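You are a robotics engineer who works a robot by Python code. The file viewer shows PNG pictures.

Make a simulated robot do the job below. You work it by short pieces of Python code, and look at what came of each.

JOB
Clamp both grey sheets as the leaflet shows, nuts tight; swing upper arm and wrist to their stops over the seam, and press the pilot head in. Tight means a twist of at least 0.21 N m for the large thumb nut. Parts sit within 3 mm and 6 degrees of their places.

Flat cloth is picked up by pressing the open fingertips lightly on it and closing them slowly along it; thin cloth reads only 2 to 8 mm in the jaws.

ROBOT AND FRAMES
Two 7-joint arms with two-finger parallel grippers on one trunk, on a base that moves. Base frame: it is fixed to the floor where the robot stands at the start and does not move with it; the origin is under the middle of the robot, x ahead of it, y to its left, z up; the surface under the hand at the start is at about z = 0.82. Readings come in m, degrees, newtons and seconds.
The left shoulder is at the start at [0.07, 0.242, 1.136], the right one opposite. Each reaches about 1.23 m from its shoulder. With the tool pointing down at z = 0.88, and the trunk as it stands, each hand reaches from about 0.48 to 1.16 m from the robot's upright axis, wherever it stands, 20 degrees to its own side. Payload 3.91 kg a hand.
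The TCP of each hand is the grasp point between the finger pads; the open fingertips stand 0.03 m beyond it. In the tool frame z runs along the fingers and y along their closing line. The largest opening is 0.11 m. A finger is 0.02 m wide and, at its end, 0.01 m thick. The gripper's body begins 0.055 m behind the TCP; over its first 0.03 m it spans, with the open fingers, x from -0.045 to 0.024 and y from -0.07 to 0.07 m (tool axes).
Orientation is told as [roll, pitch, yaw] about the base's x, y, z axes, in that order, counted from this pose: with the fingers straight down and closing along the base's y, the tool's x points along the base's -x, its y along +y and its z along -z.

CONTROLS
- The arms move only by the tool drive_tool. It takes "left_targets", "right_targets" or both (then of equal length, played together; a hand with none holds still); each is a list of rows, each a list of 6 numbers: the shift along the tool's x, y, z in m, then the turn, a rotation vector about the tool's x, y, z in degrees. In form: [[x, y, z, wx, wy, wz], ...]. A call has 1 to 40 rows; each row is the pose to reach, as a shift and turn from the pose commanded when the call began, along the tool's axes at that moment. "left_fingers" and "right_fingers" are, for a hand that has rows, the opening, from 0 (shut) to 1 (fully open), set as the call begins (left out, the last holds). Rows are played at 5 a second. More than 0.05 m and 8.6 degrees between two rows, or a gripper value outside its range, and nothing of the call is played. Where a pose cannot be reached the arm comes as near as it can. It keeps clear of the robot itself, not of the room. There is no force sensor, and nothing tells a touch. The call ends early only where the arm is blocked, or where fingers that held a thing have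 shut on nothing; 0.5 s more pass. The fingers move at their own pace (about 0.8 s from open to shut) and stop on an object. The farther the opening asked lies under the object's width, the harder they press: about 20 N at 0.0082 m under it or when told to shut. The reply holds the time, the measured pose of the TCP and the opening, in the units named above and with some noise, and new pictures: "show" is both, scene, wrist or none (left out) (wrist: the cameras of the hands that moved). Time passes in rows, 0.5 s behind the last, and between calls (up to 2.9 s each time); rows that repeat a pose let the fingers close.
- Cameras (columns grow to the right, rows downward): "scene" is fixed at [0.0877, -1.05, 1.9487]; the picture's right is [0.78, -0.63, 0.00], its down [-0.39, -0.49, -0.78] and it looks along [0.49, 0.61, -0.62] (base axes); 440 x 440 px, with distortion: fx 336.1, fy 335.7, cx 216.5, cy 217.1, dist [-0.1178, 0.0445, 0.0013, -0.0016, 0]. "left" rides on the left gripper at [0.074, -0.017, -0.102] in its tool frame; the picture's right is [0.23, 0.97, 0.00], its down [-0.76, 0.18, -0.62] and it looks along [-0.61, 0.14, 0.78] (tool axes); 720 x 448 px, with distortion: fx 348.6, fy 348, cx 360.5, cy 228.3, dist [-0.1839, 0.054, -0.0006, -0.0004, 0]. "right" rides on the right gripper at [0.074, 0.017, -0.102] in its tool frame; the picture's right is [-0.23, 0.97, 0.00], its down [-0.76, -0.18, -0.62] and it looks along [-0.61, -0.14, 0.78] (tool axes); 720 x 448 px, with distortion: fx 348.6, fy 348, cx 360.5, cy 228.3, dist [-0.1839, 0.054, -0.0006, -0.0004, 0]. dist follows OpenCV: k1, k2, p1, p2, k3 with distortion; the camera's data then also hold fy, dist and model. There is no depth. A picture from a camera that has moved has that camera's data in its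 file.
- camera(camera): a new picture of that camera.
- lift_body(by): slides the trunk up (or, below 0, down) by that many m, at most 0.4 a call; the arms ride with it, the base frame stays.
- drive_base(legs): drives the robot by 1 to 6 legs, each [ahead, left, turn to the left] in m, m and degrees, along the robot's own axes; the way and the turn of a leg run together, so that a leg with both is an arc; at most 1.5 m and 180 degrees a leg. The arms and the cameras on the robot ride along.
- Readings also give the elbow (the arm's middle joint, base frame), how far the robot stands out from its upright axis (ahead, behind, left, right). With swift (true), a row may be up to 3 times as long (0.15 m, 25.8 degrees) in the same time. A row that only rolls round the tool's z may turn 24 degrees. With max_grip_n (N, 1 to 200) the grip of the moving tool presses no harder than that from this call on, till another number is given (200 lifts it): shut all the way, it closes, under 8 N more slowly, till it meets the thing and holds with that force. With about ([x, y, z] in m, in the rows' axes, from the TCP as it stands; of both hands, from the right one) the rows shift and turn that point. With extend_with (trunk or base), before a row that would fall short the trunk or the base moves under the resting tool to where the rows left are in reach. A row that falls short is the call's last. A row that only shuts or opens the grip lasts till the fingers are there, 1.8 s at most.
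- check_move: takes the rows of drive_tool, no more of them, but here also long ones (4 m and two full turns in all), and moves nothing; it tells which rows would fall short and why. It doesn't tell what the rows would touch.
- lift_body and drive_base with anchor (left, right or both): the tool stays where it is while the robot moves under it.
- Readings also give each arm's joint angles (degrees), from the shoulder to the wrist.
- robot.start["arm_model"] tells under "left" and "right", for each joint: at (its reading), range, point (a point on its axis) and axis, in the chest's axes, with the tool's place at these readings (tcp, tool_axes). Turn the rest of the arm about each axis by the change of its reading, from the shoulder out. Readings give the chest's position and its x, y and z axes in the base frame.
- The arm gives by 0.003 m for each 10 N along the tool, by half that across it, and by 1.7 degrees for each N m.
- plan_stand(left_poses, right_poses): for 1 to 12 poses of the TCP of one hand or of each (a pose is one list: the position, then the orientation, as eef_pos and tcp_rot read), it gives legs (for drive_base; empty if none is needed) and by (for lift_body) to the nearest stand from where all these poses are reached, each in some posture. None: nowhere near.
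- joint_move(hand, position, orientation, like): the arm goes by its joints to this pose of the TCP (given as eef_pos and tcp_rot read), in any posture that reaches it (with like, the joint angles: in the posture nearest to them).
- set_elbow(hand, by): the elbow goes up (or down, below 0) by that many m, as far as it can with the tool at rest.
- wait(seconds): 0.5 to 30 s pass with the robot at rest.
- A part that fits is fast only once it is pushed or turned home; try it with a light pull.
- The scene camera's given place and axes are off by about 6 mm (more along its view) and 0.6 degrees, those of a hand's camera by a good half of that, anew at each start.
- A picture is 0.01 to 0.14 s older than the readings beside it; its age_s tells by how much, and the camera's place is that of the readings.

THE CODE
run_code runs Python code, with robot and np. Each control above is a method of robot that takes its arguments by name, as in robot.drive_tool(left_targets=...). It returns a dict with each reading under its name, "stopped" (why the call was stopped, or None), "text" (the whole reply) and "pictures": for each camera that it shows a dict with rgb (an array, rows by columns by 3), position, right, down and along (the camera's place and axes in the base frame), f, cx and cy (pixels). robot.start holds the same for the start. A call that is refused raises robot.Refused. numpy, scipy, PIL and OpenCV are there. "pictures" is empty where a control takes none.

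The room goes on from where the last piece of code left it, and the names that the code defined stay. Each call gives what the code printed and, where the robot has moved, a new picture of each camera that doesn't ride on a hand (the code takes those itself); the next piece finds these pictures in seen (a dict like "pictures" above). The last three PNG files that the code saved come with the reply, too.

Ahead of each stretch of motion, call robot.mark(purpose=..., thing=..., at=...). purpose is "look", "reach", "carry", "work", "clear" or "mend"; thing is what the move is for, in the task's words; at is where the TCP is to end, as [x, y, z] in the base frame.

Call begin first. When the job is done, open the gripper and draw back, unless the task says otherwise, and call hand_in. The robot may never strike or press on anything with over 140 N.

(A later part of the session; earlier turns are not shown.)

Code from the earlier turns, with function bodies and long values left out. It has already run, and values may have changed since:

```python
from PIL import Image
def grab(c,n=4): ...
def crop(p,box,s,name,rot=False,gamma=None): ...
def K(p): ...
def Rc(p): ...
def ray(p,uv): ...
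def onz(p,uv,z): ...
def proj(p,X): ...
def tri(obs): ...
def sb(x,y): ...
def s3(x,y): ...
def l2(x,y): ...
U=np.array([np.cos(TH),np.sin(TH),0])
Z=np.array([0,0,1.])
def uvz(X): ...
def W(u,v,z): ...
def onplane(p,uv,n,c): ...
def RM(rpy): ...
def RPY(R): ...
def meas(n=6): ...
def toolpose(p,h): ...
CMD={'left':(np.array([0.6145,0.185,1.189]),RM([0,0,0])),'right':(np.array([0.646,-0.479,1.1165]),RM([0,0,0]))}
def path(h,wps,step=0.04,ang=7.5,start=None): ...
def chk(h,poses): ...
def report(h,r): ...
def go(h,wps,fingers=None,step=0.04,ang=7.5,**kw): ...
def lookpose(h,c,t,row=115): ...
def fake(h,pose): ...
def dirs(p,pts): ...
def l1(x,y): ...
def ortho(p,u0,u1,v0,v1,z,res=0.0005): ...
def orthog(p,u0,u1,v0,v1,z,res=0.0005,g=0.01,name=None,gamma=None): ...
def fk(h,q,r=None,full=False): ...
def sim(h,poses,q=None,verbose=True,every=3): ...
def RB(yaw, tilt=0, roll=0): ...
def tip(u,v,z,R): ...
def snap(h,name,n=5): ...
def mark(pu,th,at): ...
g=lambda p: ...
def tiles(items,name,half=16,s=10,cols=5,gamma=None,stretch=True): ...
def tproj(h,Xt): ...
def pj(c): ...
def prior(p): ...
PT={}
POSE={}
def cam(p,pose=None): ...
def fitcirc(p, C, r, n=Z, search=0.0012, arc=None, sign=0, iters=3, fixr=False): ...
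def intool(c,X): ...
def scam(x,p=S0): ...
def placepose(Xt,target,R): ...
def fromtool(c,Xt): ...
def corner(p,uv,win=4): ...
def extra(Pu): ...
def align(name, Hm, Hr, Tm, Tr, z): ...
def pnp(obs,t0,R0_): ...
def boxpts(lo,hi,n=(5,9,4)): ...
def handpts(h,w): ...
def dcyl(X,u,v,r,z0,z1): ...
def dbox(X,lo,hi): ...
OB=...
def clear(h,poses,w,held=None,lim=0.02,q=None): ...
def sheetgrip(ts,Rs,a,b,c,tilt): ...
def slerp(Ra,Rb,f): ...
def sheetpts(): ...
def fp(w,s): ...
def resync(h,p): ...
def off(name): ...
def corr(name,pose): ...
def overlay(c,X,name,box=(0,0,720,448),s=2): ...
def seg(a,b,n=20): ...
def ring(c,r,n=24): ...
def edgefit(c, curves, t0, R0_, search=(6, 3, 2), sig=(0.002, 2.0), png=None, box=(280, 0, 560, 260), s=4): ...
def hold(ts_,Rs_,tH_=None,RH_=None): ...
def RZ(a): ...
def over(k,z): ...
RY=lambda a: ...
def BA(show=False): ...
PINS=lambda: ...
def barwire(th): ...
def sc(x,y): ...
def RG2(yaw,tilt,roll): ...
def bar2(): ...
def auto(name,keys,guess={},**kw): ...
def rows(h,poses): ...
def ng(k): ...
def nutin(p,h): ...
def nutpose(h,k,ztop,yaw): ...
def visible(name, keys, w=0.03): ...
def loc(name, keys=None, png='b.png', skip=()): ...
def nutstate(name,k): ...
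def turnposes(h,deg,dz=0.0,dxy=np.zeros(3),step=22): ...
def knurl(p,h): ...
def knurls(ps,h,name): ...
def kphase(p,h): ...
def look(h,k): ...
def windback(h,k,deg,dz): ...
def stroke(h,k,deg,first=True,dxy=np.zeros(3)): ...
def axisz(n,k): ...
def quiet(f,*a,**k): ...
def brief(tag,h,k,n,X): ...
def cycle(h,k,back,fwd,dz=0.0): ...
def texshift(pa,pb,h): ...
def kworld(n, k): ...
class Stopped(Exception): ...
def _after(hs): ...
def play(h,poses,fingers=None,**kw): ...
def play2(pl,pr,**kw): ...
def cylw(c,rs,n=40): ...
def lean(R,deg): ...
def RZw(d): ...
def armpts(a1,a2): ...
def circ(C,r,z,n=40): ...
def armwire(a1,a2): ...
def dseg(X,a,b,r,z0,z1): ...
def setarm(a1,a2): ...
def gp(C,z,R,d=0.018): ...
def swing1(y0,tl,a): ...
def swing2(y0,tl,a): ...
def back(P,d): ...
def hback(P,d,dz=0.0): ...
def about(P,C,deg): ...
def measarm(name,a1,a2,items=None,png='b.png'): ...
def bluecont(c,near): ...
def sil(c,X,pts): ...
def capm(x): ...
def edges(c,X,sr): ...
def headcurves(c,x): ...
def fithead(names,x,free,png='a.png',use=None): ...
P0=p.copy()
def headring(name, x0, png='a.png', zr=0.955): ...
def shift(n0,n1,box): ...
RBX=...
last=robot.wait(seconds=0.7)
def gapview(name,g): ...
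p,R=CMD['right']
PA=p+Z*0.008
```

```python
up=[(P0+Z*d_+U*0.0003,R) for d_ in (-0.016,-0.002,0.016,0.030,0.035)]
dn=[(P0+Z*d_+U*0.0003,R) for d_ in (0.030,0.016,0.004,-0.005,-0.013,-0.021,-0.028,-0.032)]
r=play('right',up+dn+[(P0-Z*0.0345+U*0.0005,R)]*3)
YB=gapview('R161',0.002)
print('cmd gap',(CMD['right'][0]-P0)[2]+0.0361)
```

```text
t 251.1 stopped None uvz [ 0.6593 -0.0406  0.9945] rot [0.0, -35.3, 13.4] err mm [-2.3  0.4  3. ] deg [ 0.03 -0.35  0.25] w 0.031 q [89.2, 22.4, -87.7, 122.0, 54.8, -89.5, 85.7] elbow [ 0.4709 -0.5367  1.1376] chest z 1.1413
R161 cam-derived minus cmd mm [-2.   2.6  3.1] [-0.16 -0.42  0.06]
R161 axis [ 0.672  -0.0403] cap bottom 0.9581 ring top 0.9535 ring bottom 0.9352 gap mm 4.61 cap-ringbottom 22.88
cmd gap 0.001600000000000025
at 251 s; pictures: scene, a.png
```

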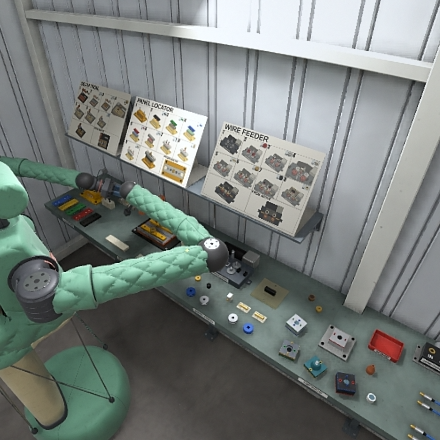

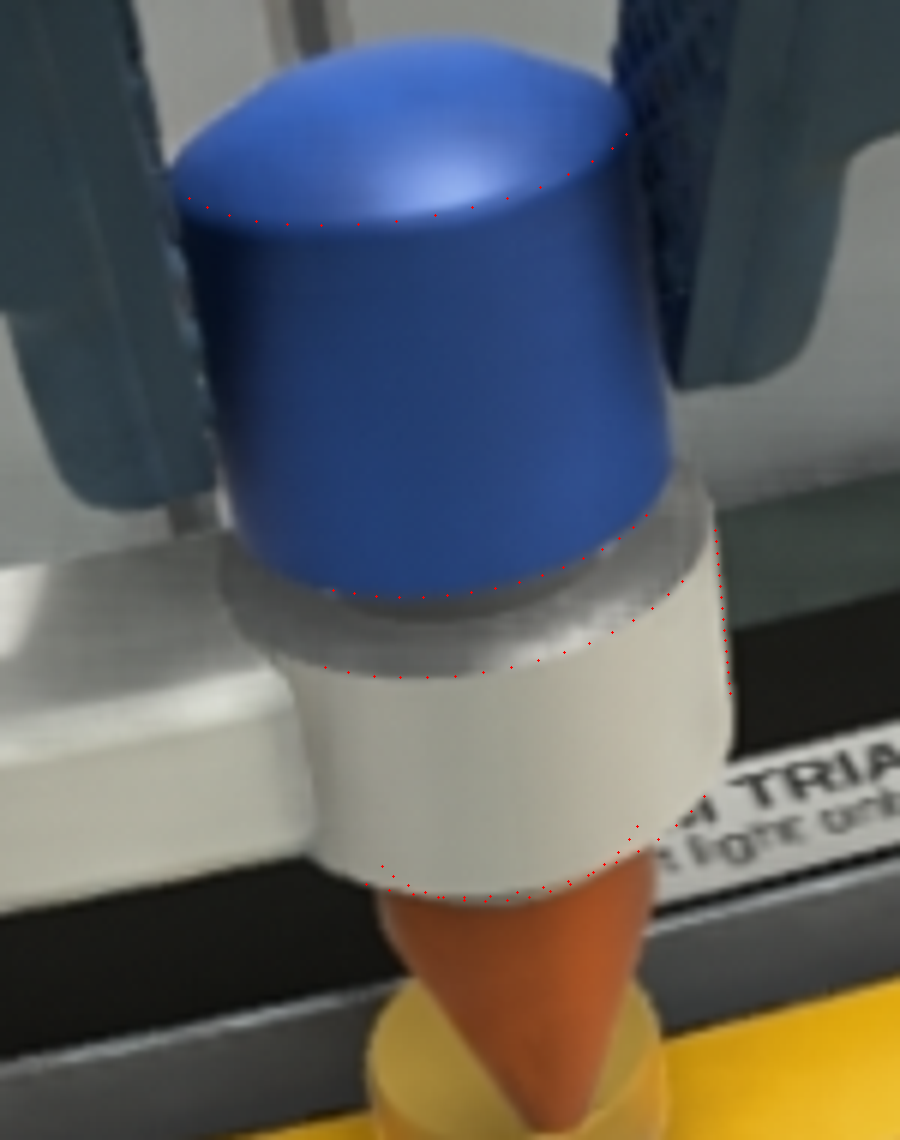

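```python
mark('work','pilot head',P0-Z*0.0362)
r=play('right',[(P0-Z*d_+U*u_,R) for d_,u_ in [(0.037,0.0012),(0.0395,0.0016),(0.0415,0.0019),(0.043,0.0021),(0.0442,0.0023),(0.0442,0.0023)]])
pr=snap('right','R162',4); loc('R162',keys=['BL','BR','pBR','pBL'],png=None); print('offR',uvz(off('R162'))*1000)
YC=headring('R162',[0.6724,-0.0403,0.956],zr=0.956)
for k,b in RBX.items(): print(k,shift('R154','R162',b))
```

```text
t 252.4 stopped None uvz [ 0.6599 -0.0401  0.9902] rot [-0.1, -35.4, 13.4] err mm [-3.5  0.9  8.4] deg [-0.02 -0.46  0.2 ] w 0.031 q [88.7, 22.3, -88.0, 121.9, 54.1, -89.4, 85.7] elbow [ 0.4723 -0.5378  1.132 ] chest z 1.1411
R162 cam-derived minus cmd mm [-3.7  3.2  7.4] [-0.14 -0.62  0.09]
R162 loc ['BL', 'BR', 'pBR', 'pBL'] max res px 0.49
offR [-3.3232  1.47    7.7343]
R162 axis [ 0.6715 -0.04  ] cap bottom 0.9559 ring top 0.9562 ring bottom 0.9382 gap mm -0.26 cap-ringbottom 17.7
captop [-0.14  0.09]
cone [ 0.02 -0.04]
knob2 [0.07 0.35]
ringL [ 0.04 -0.42]
pBR [-0.74 -0.09]
BL [-0.7  -0.55]
at 252 s; pictures: scene, a.png
```

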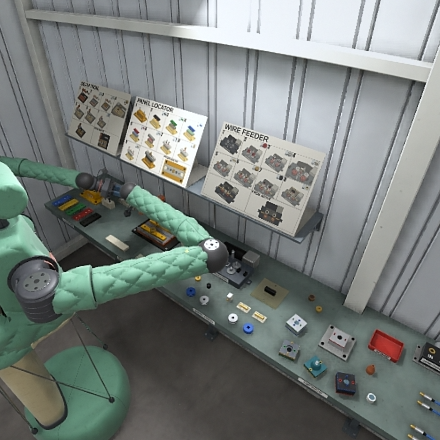

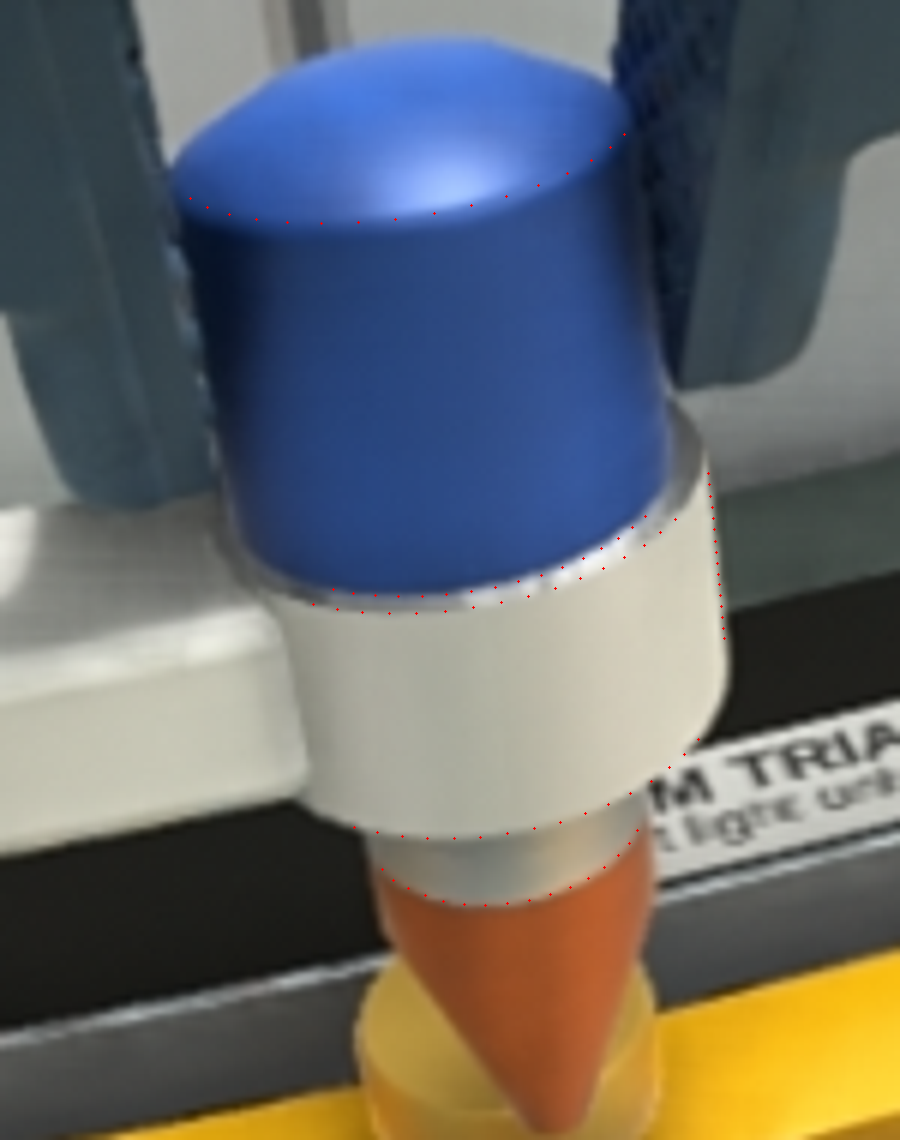

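```python
r=play('right',[(P0-Z*d_+U*u_,R) for d_,u_ in [(0.041,0.0017),(0.0378,0.0011)]])
r=play('right',[CMD['right']]*2,fingers=0,max_grip_n=1.5)
pr=snap('right','R163',4); loc('R163',keys=['BL','BR','pBR','pBL'],png=None); print('offR',uvz(off('R163'))*1000)
YD=headring('R163',[0.6724,-0.0403,0.956],zr=0.956)
for k,b in RBX.items(): print(k,shift('R162','R163',b))
```

```text
t 253.0 stopped None uvz [ 0.66   -0.0401  0.9902] rot [-0.2, -35.3, 13.4] err mm [-2.2  1.   2. ] deg [-0.13 -0.38  0.14] w 0.031 q [88.8, 22.3, -87.8, 122.0, 54.3, -89.5, 85.7] elbow [ 0.4723 -0.5378  1.132 ] chest z 1.1412
t 253.7 stopped None uvz [ 0.6601 -0.0401  0.9902] rot [-0.3, -35.1, 13.4] err mm [-2.1  1.   2. ] deg [-0.25 -0.21  0.08] w 0.0314 q [88.8, 22.3, -87.8, 122.0, 54.5, -89.6, 85.7] elbow [ 0.4729 -0.5338  1.1325] chest z 1.1414
R163 cam-derived minus cmd mm [-2.1  1.9  1.4] [-0.13 -0.39  0.  ]
R163 loc ['BL', 'BR', 'pBR', 'pBL'] max res px 0.17
offR [-1.7443  1.0407  1.5348]
R163 axis [ 0.6715 -0.0403] cap bottom 0.9562 ring top 0.9564 ring bottom 0.9384 gap mm -0.17 cap-ringbottom 17.78
captop [-0.07 -0.  ]
cone [0.28 0.11]
knob2 [0.16 0.12]
ringL [0.14 0.7 ]
pBR [0.52 0.54]
BL [0.27 1.06]
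at 254 s; pictures: scene, a.png
```

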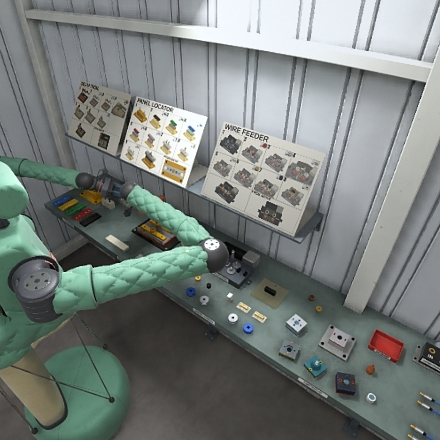

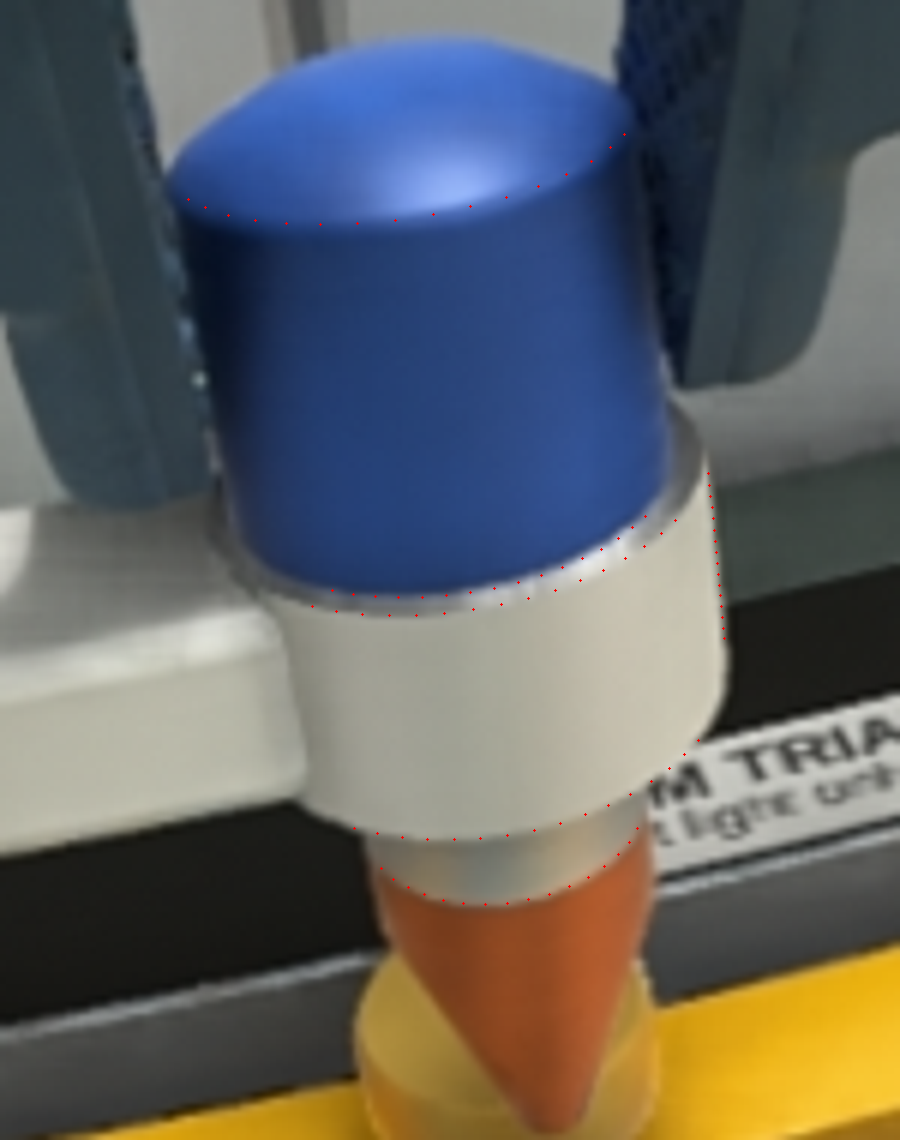

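```python
r=play('right',[(P0-Z*0.0363+U*0.0008,R)]+[(P0-Z*0.0349+U*0.0005,R)]*3)
pr=snap('right','R164',4); loc('R164',keys=['BL','BR','pBR','pBL'],png=None); print('offR',uvz(off('R164'))*1000)
YE=headring('R164',[0.6724,-0.0403,0.956],zr=0.956)
for k,b in RBX.items(): print(k,shift('R163','R164',b))
```

```text
t 254.6 stopped None uvz [ 0.6596 -0.0396  0.9937] rot [-0.1, -35.1, 13.2] err mm [-2.   1.5  2.6] deg [-0.09 -0.17 -0.  ] w 0.0316 q [88.9, 22.3, -87.6, 122.1, 54.6, -89.8, 85.8] elbow [ 0.4729 -0.5338  1.1325] chest z 1.1406
R164 cam-derived minus cmd mm [-2.5  1.4  1.1] [-0.04 -0.33  0.01]
R164 loc ['BL', 'BR', 'pBR', 'pBL'] max res px 0.19
offR [-1.4411  1.3582  1.2424]
R164 axis [ 0.6712 -0.04  ] cap bottom 0.9562 ring top 0.9563 ring bottom 0.9384 gap mm -0.16 cap-ringbottom 17.78
captop [-0.9  -6.39]
cone [-1.25 -4.13]
knob2 [-2.14 -5.5 ]
ringL [-1.02 -2.33]
pBR [-0.47 -2.18]
BL [-1.75 -2.52]
at 255 s; pictures: scene, a.png
```

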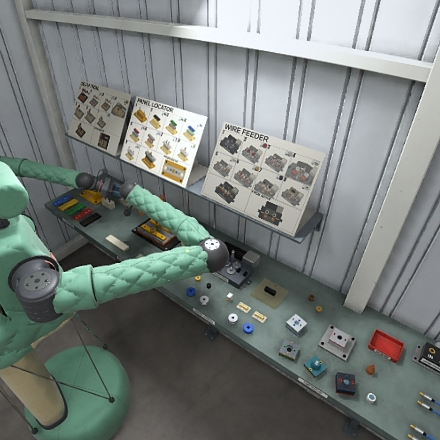

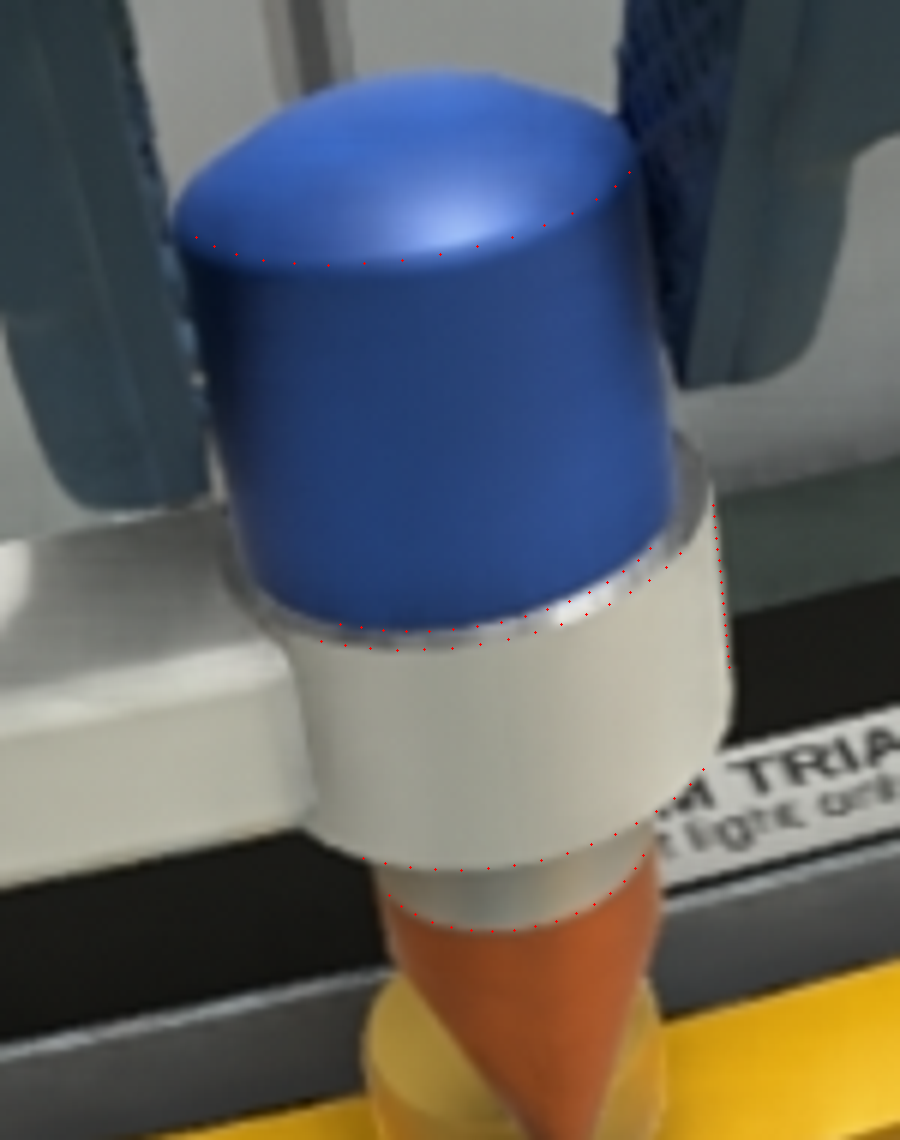

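```python
p,R=CMD['right']
r=play('right',[(p,R)]*3+[(p+Z*0.0014,R)]*3,fingers=0,max_grip_n=4)
pr=snap('right','R165',4); loc('R165',keys=['BL','BR','pBR','pBL'],png=None); print('offR',uvz(off('R165'))*1000)
YF=headring('R165',[0.6724,-0.0403,0.956],zr=0.956)
for k,b in RBX.items(): print(k,shift('R164','R165',b))
```

```text
t 255.9 stopped None uvz [ 0.6606 -0.0406  0.9931] rot [-0.2, -35.0, 13.3] err mm [-1.   0.4  0.6] deg [-0.2  -0.09  0.04] w 0.0314 q [88.9, 22.3, -87.5, 122.0, 54.9, -89.8, 85.7] elbow [ 0.4719 -0.536   1.1321] chest z 1.1406
R165 cam-derived minus cmd mm [-1.6  2.2 -0.1] [-0.13 -0.18 -0.12]
R165 loc ['BL', 'BR', 'pBR', 'pBL'] max res px 0.19
offR [-0.8474  0.977   0.2177]
R165 axis [ 0.6716 -0.0403] cap bottom 0.9562 ring top 0.9564 ring bottom 0.9384 gap mm -0.18 cap-ringbottom 17.79
captop [-0.02 -1.08]
cone [ 0.27 -0.51]
knob2 [ 0.18 -1.01]
ringL [ 0.3  -0.44]
pBR [ 0.63 -0.68]
BL [ 0.61 -0.3 ]
at 256 s; pictures: scene, a.png
```

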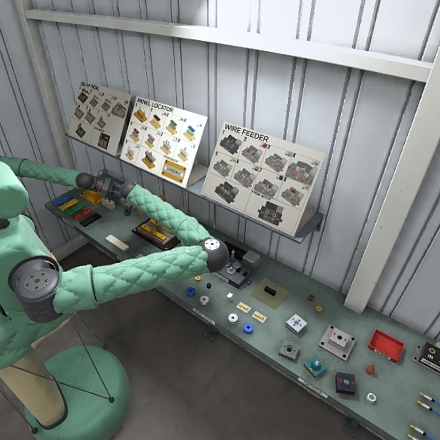

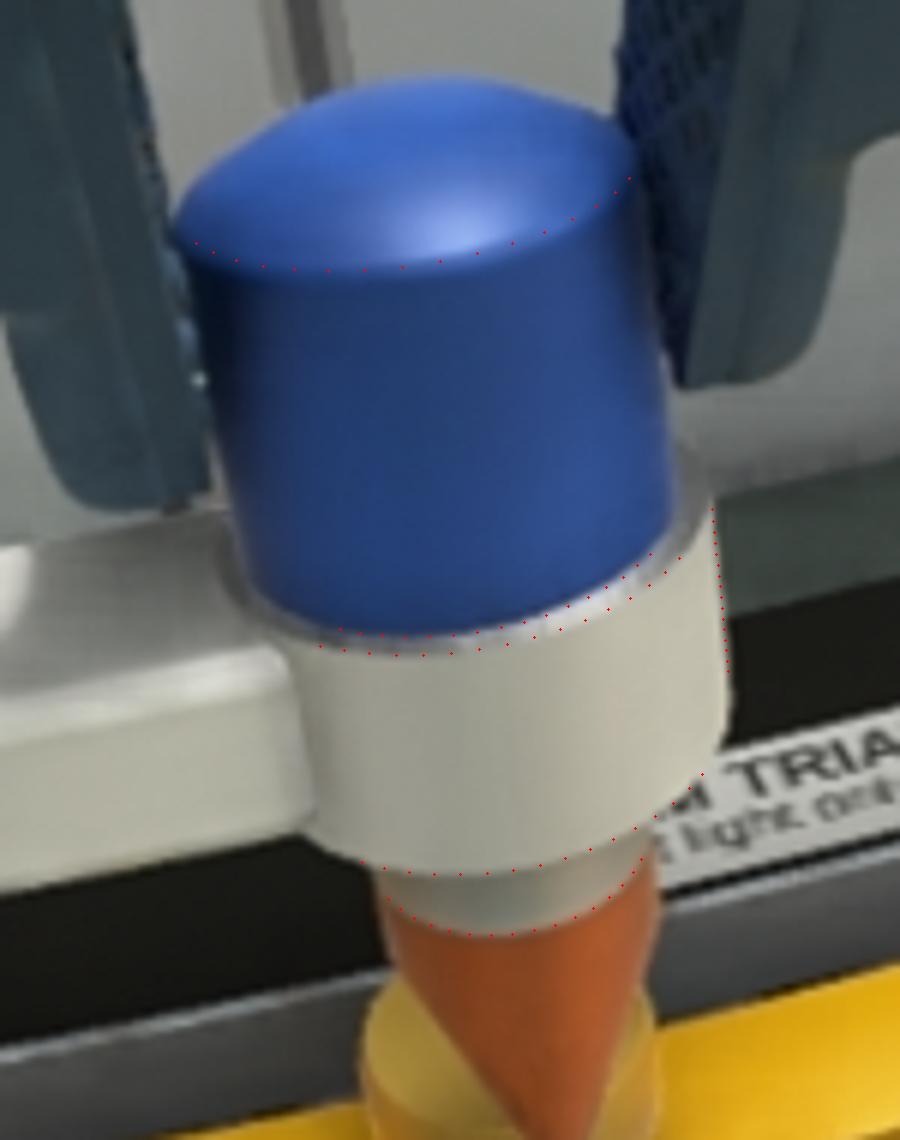

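```python
OB['cap']=(dcyl,(0.672,-0.0403,0.016,0.955,0.988))
p,R=CMD['right']
PW=path('right',[(*back((p,R),0.036),0.018),tip(0.585,-0.075,1.025,RB(0,-28))],0.035,8)
clear('right',PW,0.043,lim=0.035); r=chk('right',PW); assert 'every row is in reach' in r['text']
mark('clear','pilot head',PW[-1][0])
r=play('right',[(p,R)],fingers=0.395,max_grip_n=200); assert r['right_width']>0.04
r=play('right',PW)
pr=snap('right','R170',8); pl=snap('left','L170',8)
crop(pr,(0,0,720,448),2,'a.png',rot=True); crop(pl,(0,0,720,448),2,'b.png'); ps=grab('scene',6); crop(ps,(0,0,440,440),2.5,'c.png')
```

```text
clear: fing-cap 5@0, fing-knob2 14@0, fing-link2 22@0, fing-ring 22@0 | n 5 q [ 92.  27. -82. 130.  69. -95.  87.] elbow [ 0.446 -0.571  1.165]
every row is in reach
t 256.7 stopped None uvz [ 0.6607 -0.0409  0.9944] rot [-0.3, -35.0, 13.3] err mm [-0.9  0.2  1.9] deg [-0.28 -0.11 -0.02] w 0.0436 q [88.9, 22.3, -87.5, 121.8, 55.0, -89.8, 85.6] elbow [ 0.4719 -0.536   1.1321] chest z 1.1407
t 258.3 stopped None uvz [ 0.5715 -0.074   1.051 ] rot [0.0, -28.3, 13.3] err mm [ 0.6  1.  -0.5] deg [ 0.07 -0.29  0.1 ] w 0.0436 q [92.4, 26.8, -81.8, 131.2, 69.0, -95.6, 88.7] elbow [ 0.4497 -0.5707  1.1699] chest z 1.1395
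R170 cam-derived minus cmd mm [-1.3  2.1 -1.5] [ 0.   -0.34 -0.02]
L170 cam-derived minus cmd mm [0.1 1.3 1.1] [-0.24  0.07  0.03]
at 258 s; pictures: scene, a.png, b.png, c.png
```

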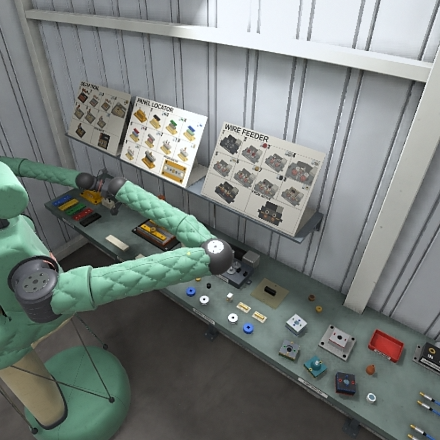

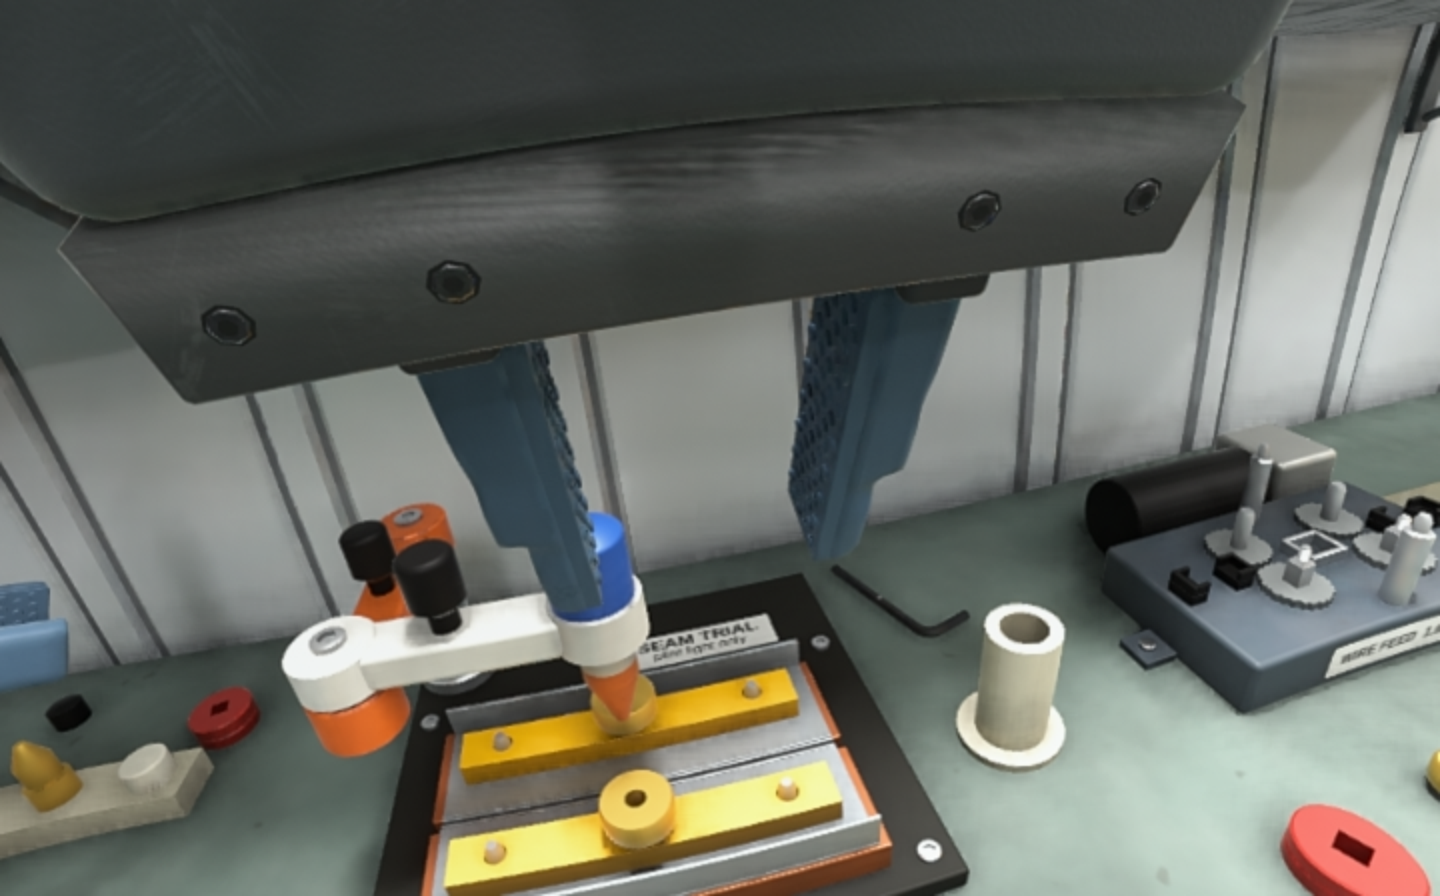

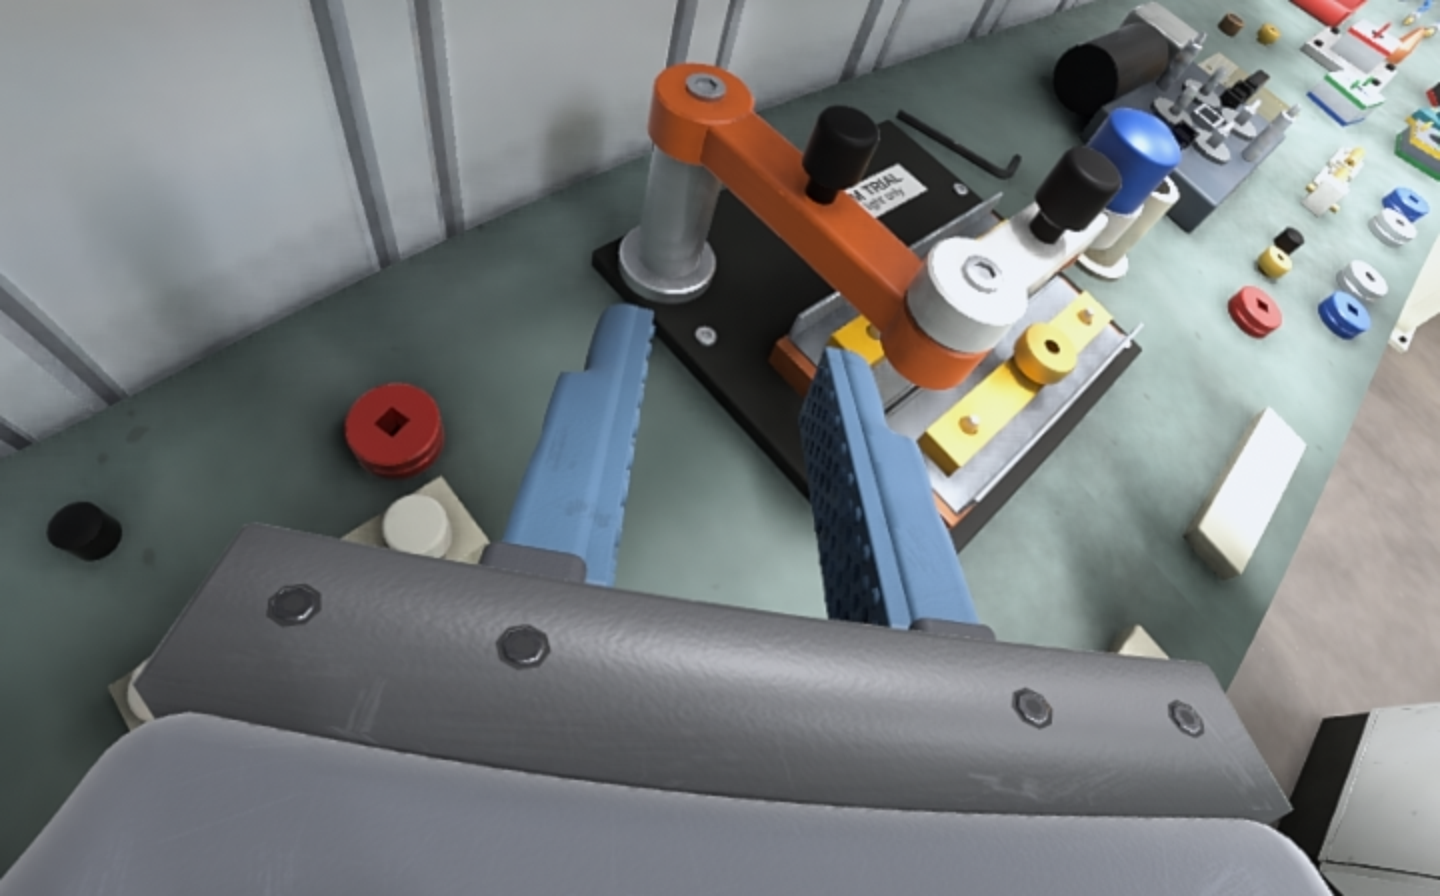

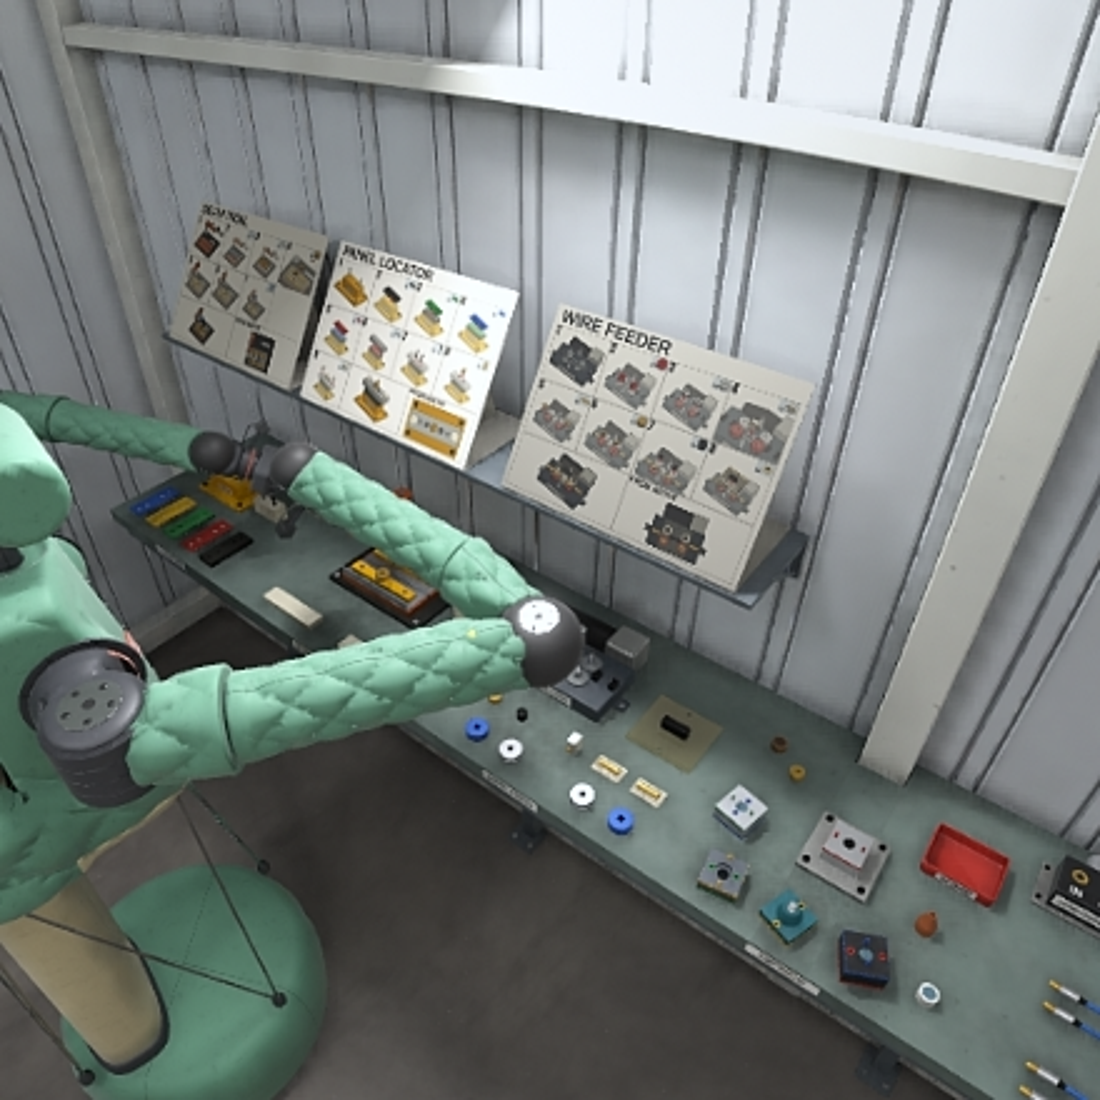

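```python
loc('R170',keys=['BL','BR','FR','ps','nF','pFR','pBR','pFL','pBL'],png=None); loc('L170',keys=['BL','BR','ps','nF','pFL'],png=None)
for n in ('R170','L170'): M=measarm(n,90,90,items=[('post',.9375,.019),('hub',.9555,.018),('k2',.9855,.0105)],png=None)
cR,cL=cam('R170'),cam('L170')
hm=np.vstack([circ(W(0.6723,-0.0403,0),r_,z_) for r_,z_ in [(.0157,.956),(.0157,.9823),(.018,.938),(.0108,.9263)]]+[circ(W(0.672,0.0597,0),.018,.9555),circ(W(0.6721,0.0147,0),.0105,.9855),circ(PT['sF'],.0143,.8785),circ(PT['sB'],.0143,.8785)])
overlay(cR,hm,'a.png',(330,10,590,210),5); Image.open('a.png').rotate(180).save('a.png'); overlay(cL,hm,'b.png',(440,40,610,200),6)
s0=robot.start['pictures']['scene']['rgb']
Image.fromarray(np.vstack([s0[170:440],ps['rgb'][170:440]])).resize((1100,1350),Image.BICUBIC).save('c.png')
clear('left',[CMD['left']],0.036,lim=0.1); clear('right',[CMD['right']],0.044,lim=0.1)
```

```text
R170 loc ['BL', 'BR', 'FR', 'ps', 'nF', 'pFR', 'pBR', 'pBL'] max res px 0.32
L170 loc ['BL', 'BR', 'ps', 'nF', 'pFL'] max res px 0.43
post [0.8007 0.0593 0.9375] 0.0187 d [-1.1 -0.4  0. ]
hub [0.6714 0.0591 0.9555] 0.0181 d [-0.4 -0.1  0. ]
k2 [0.6727 0.0147 0.9855] 0.0104 d [0.7 0.5 0. ]
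a1 90.12
post [0.8014 0.0604 0.9375] 0.0185 d [-0.4  0.7  0. ]
hub [0.6718 0.0602 0.9555] 0.0179 d [0. 1. 0.]
k2 [0.672  0.0128 0.9855] 0.0099 d [ 0.  -1.4  0. ]
a1 90.1
clear: camera-shelf 37@0, camera-leaf 50@0, fing-hub 71@0, fing-link2 78@0, fing-link1 83@0, fing-knob1 99@0 | n 1 q [  80.   89.  -91.  139. -139.   24.   45.] elbow [0.295 0.739 1.128]
clear: fing-cap 75@0, fing-ring 96@0, fing-knob2 97@0 | n 1 q [ 92.  27. -82. 130.  69. -95.  88.] elbow [ 0.446 -0.572  1.166]
at 258 s; pictures: a.png, b.png, c.png
```

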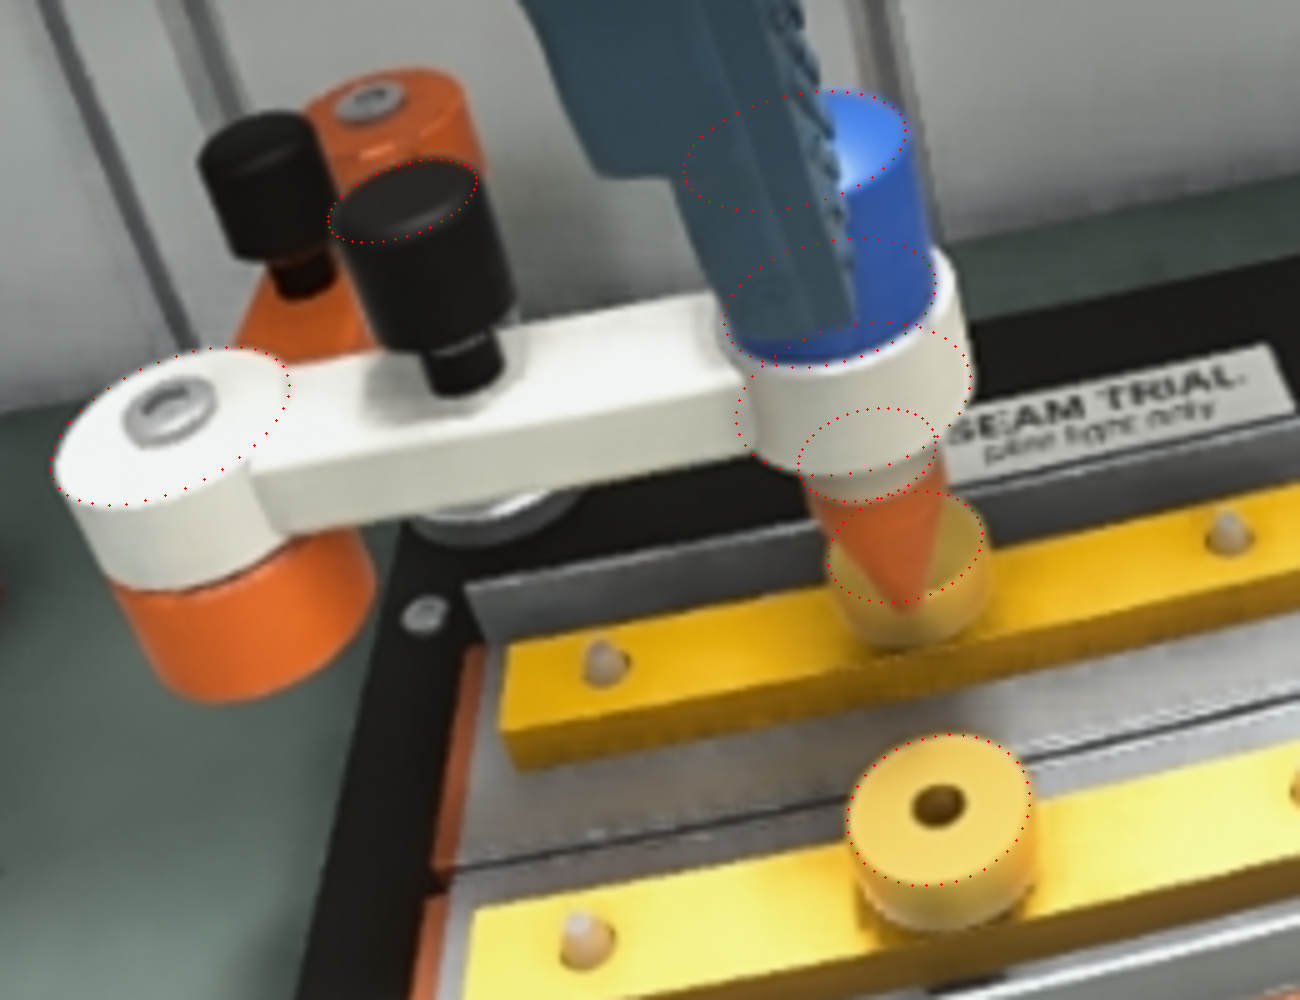

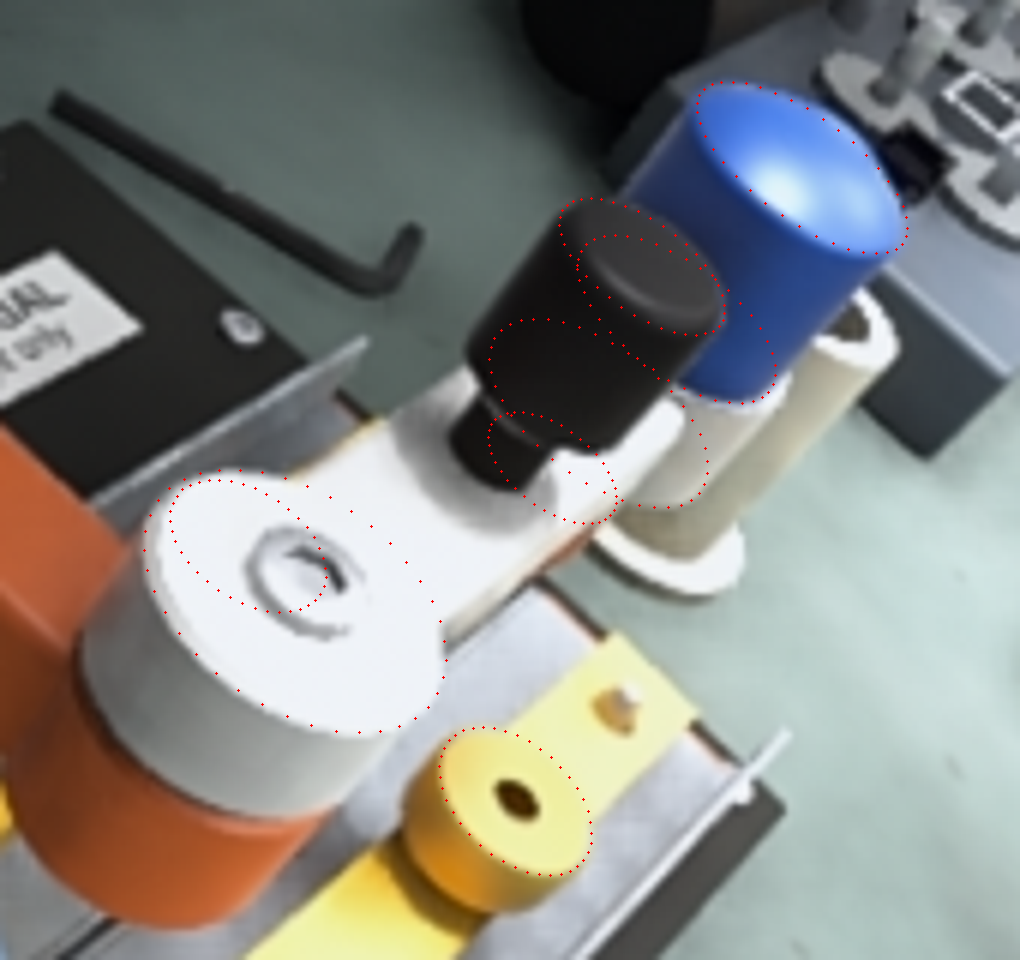

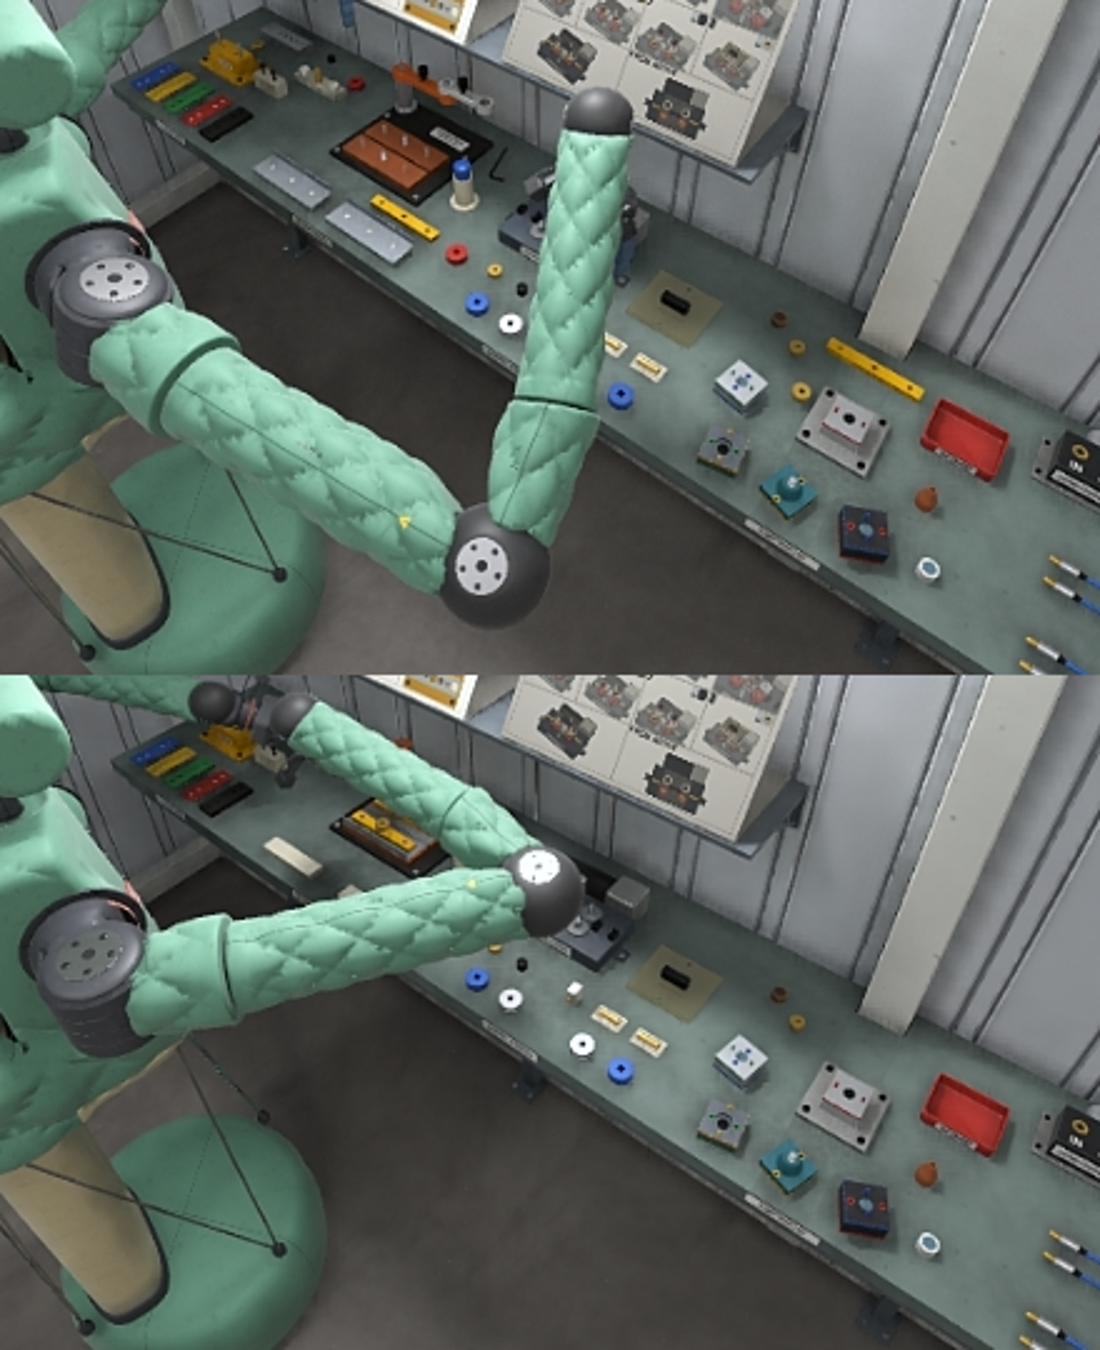

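Request:
hand_in()

```text
Handed in.
```

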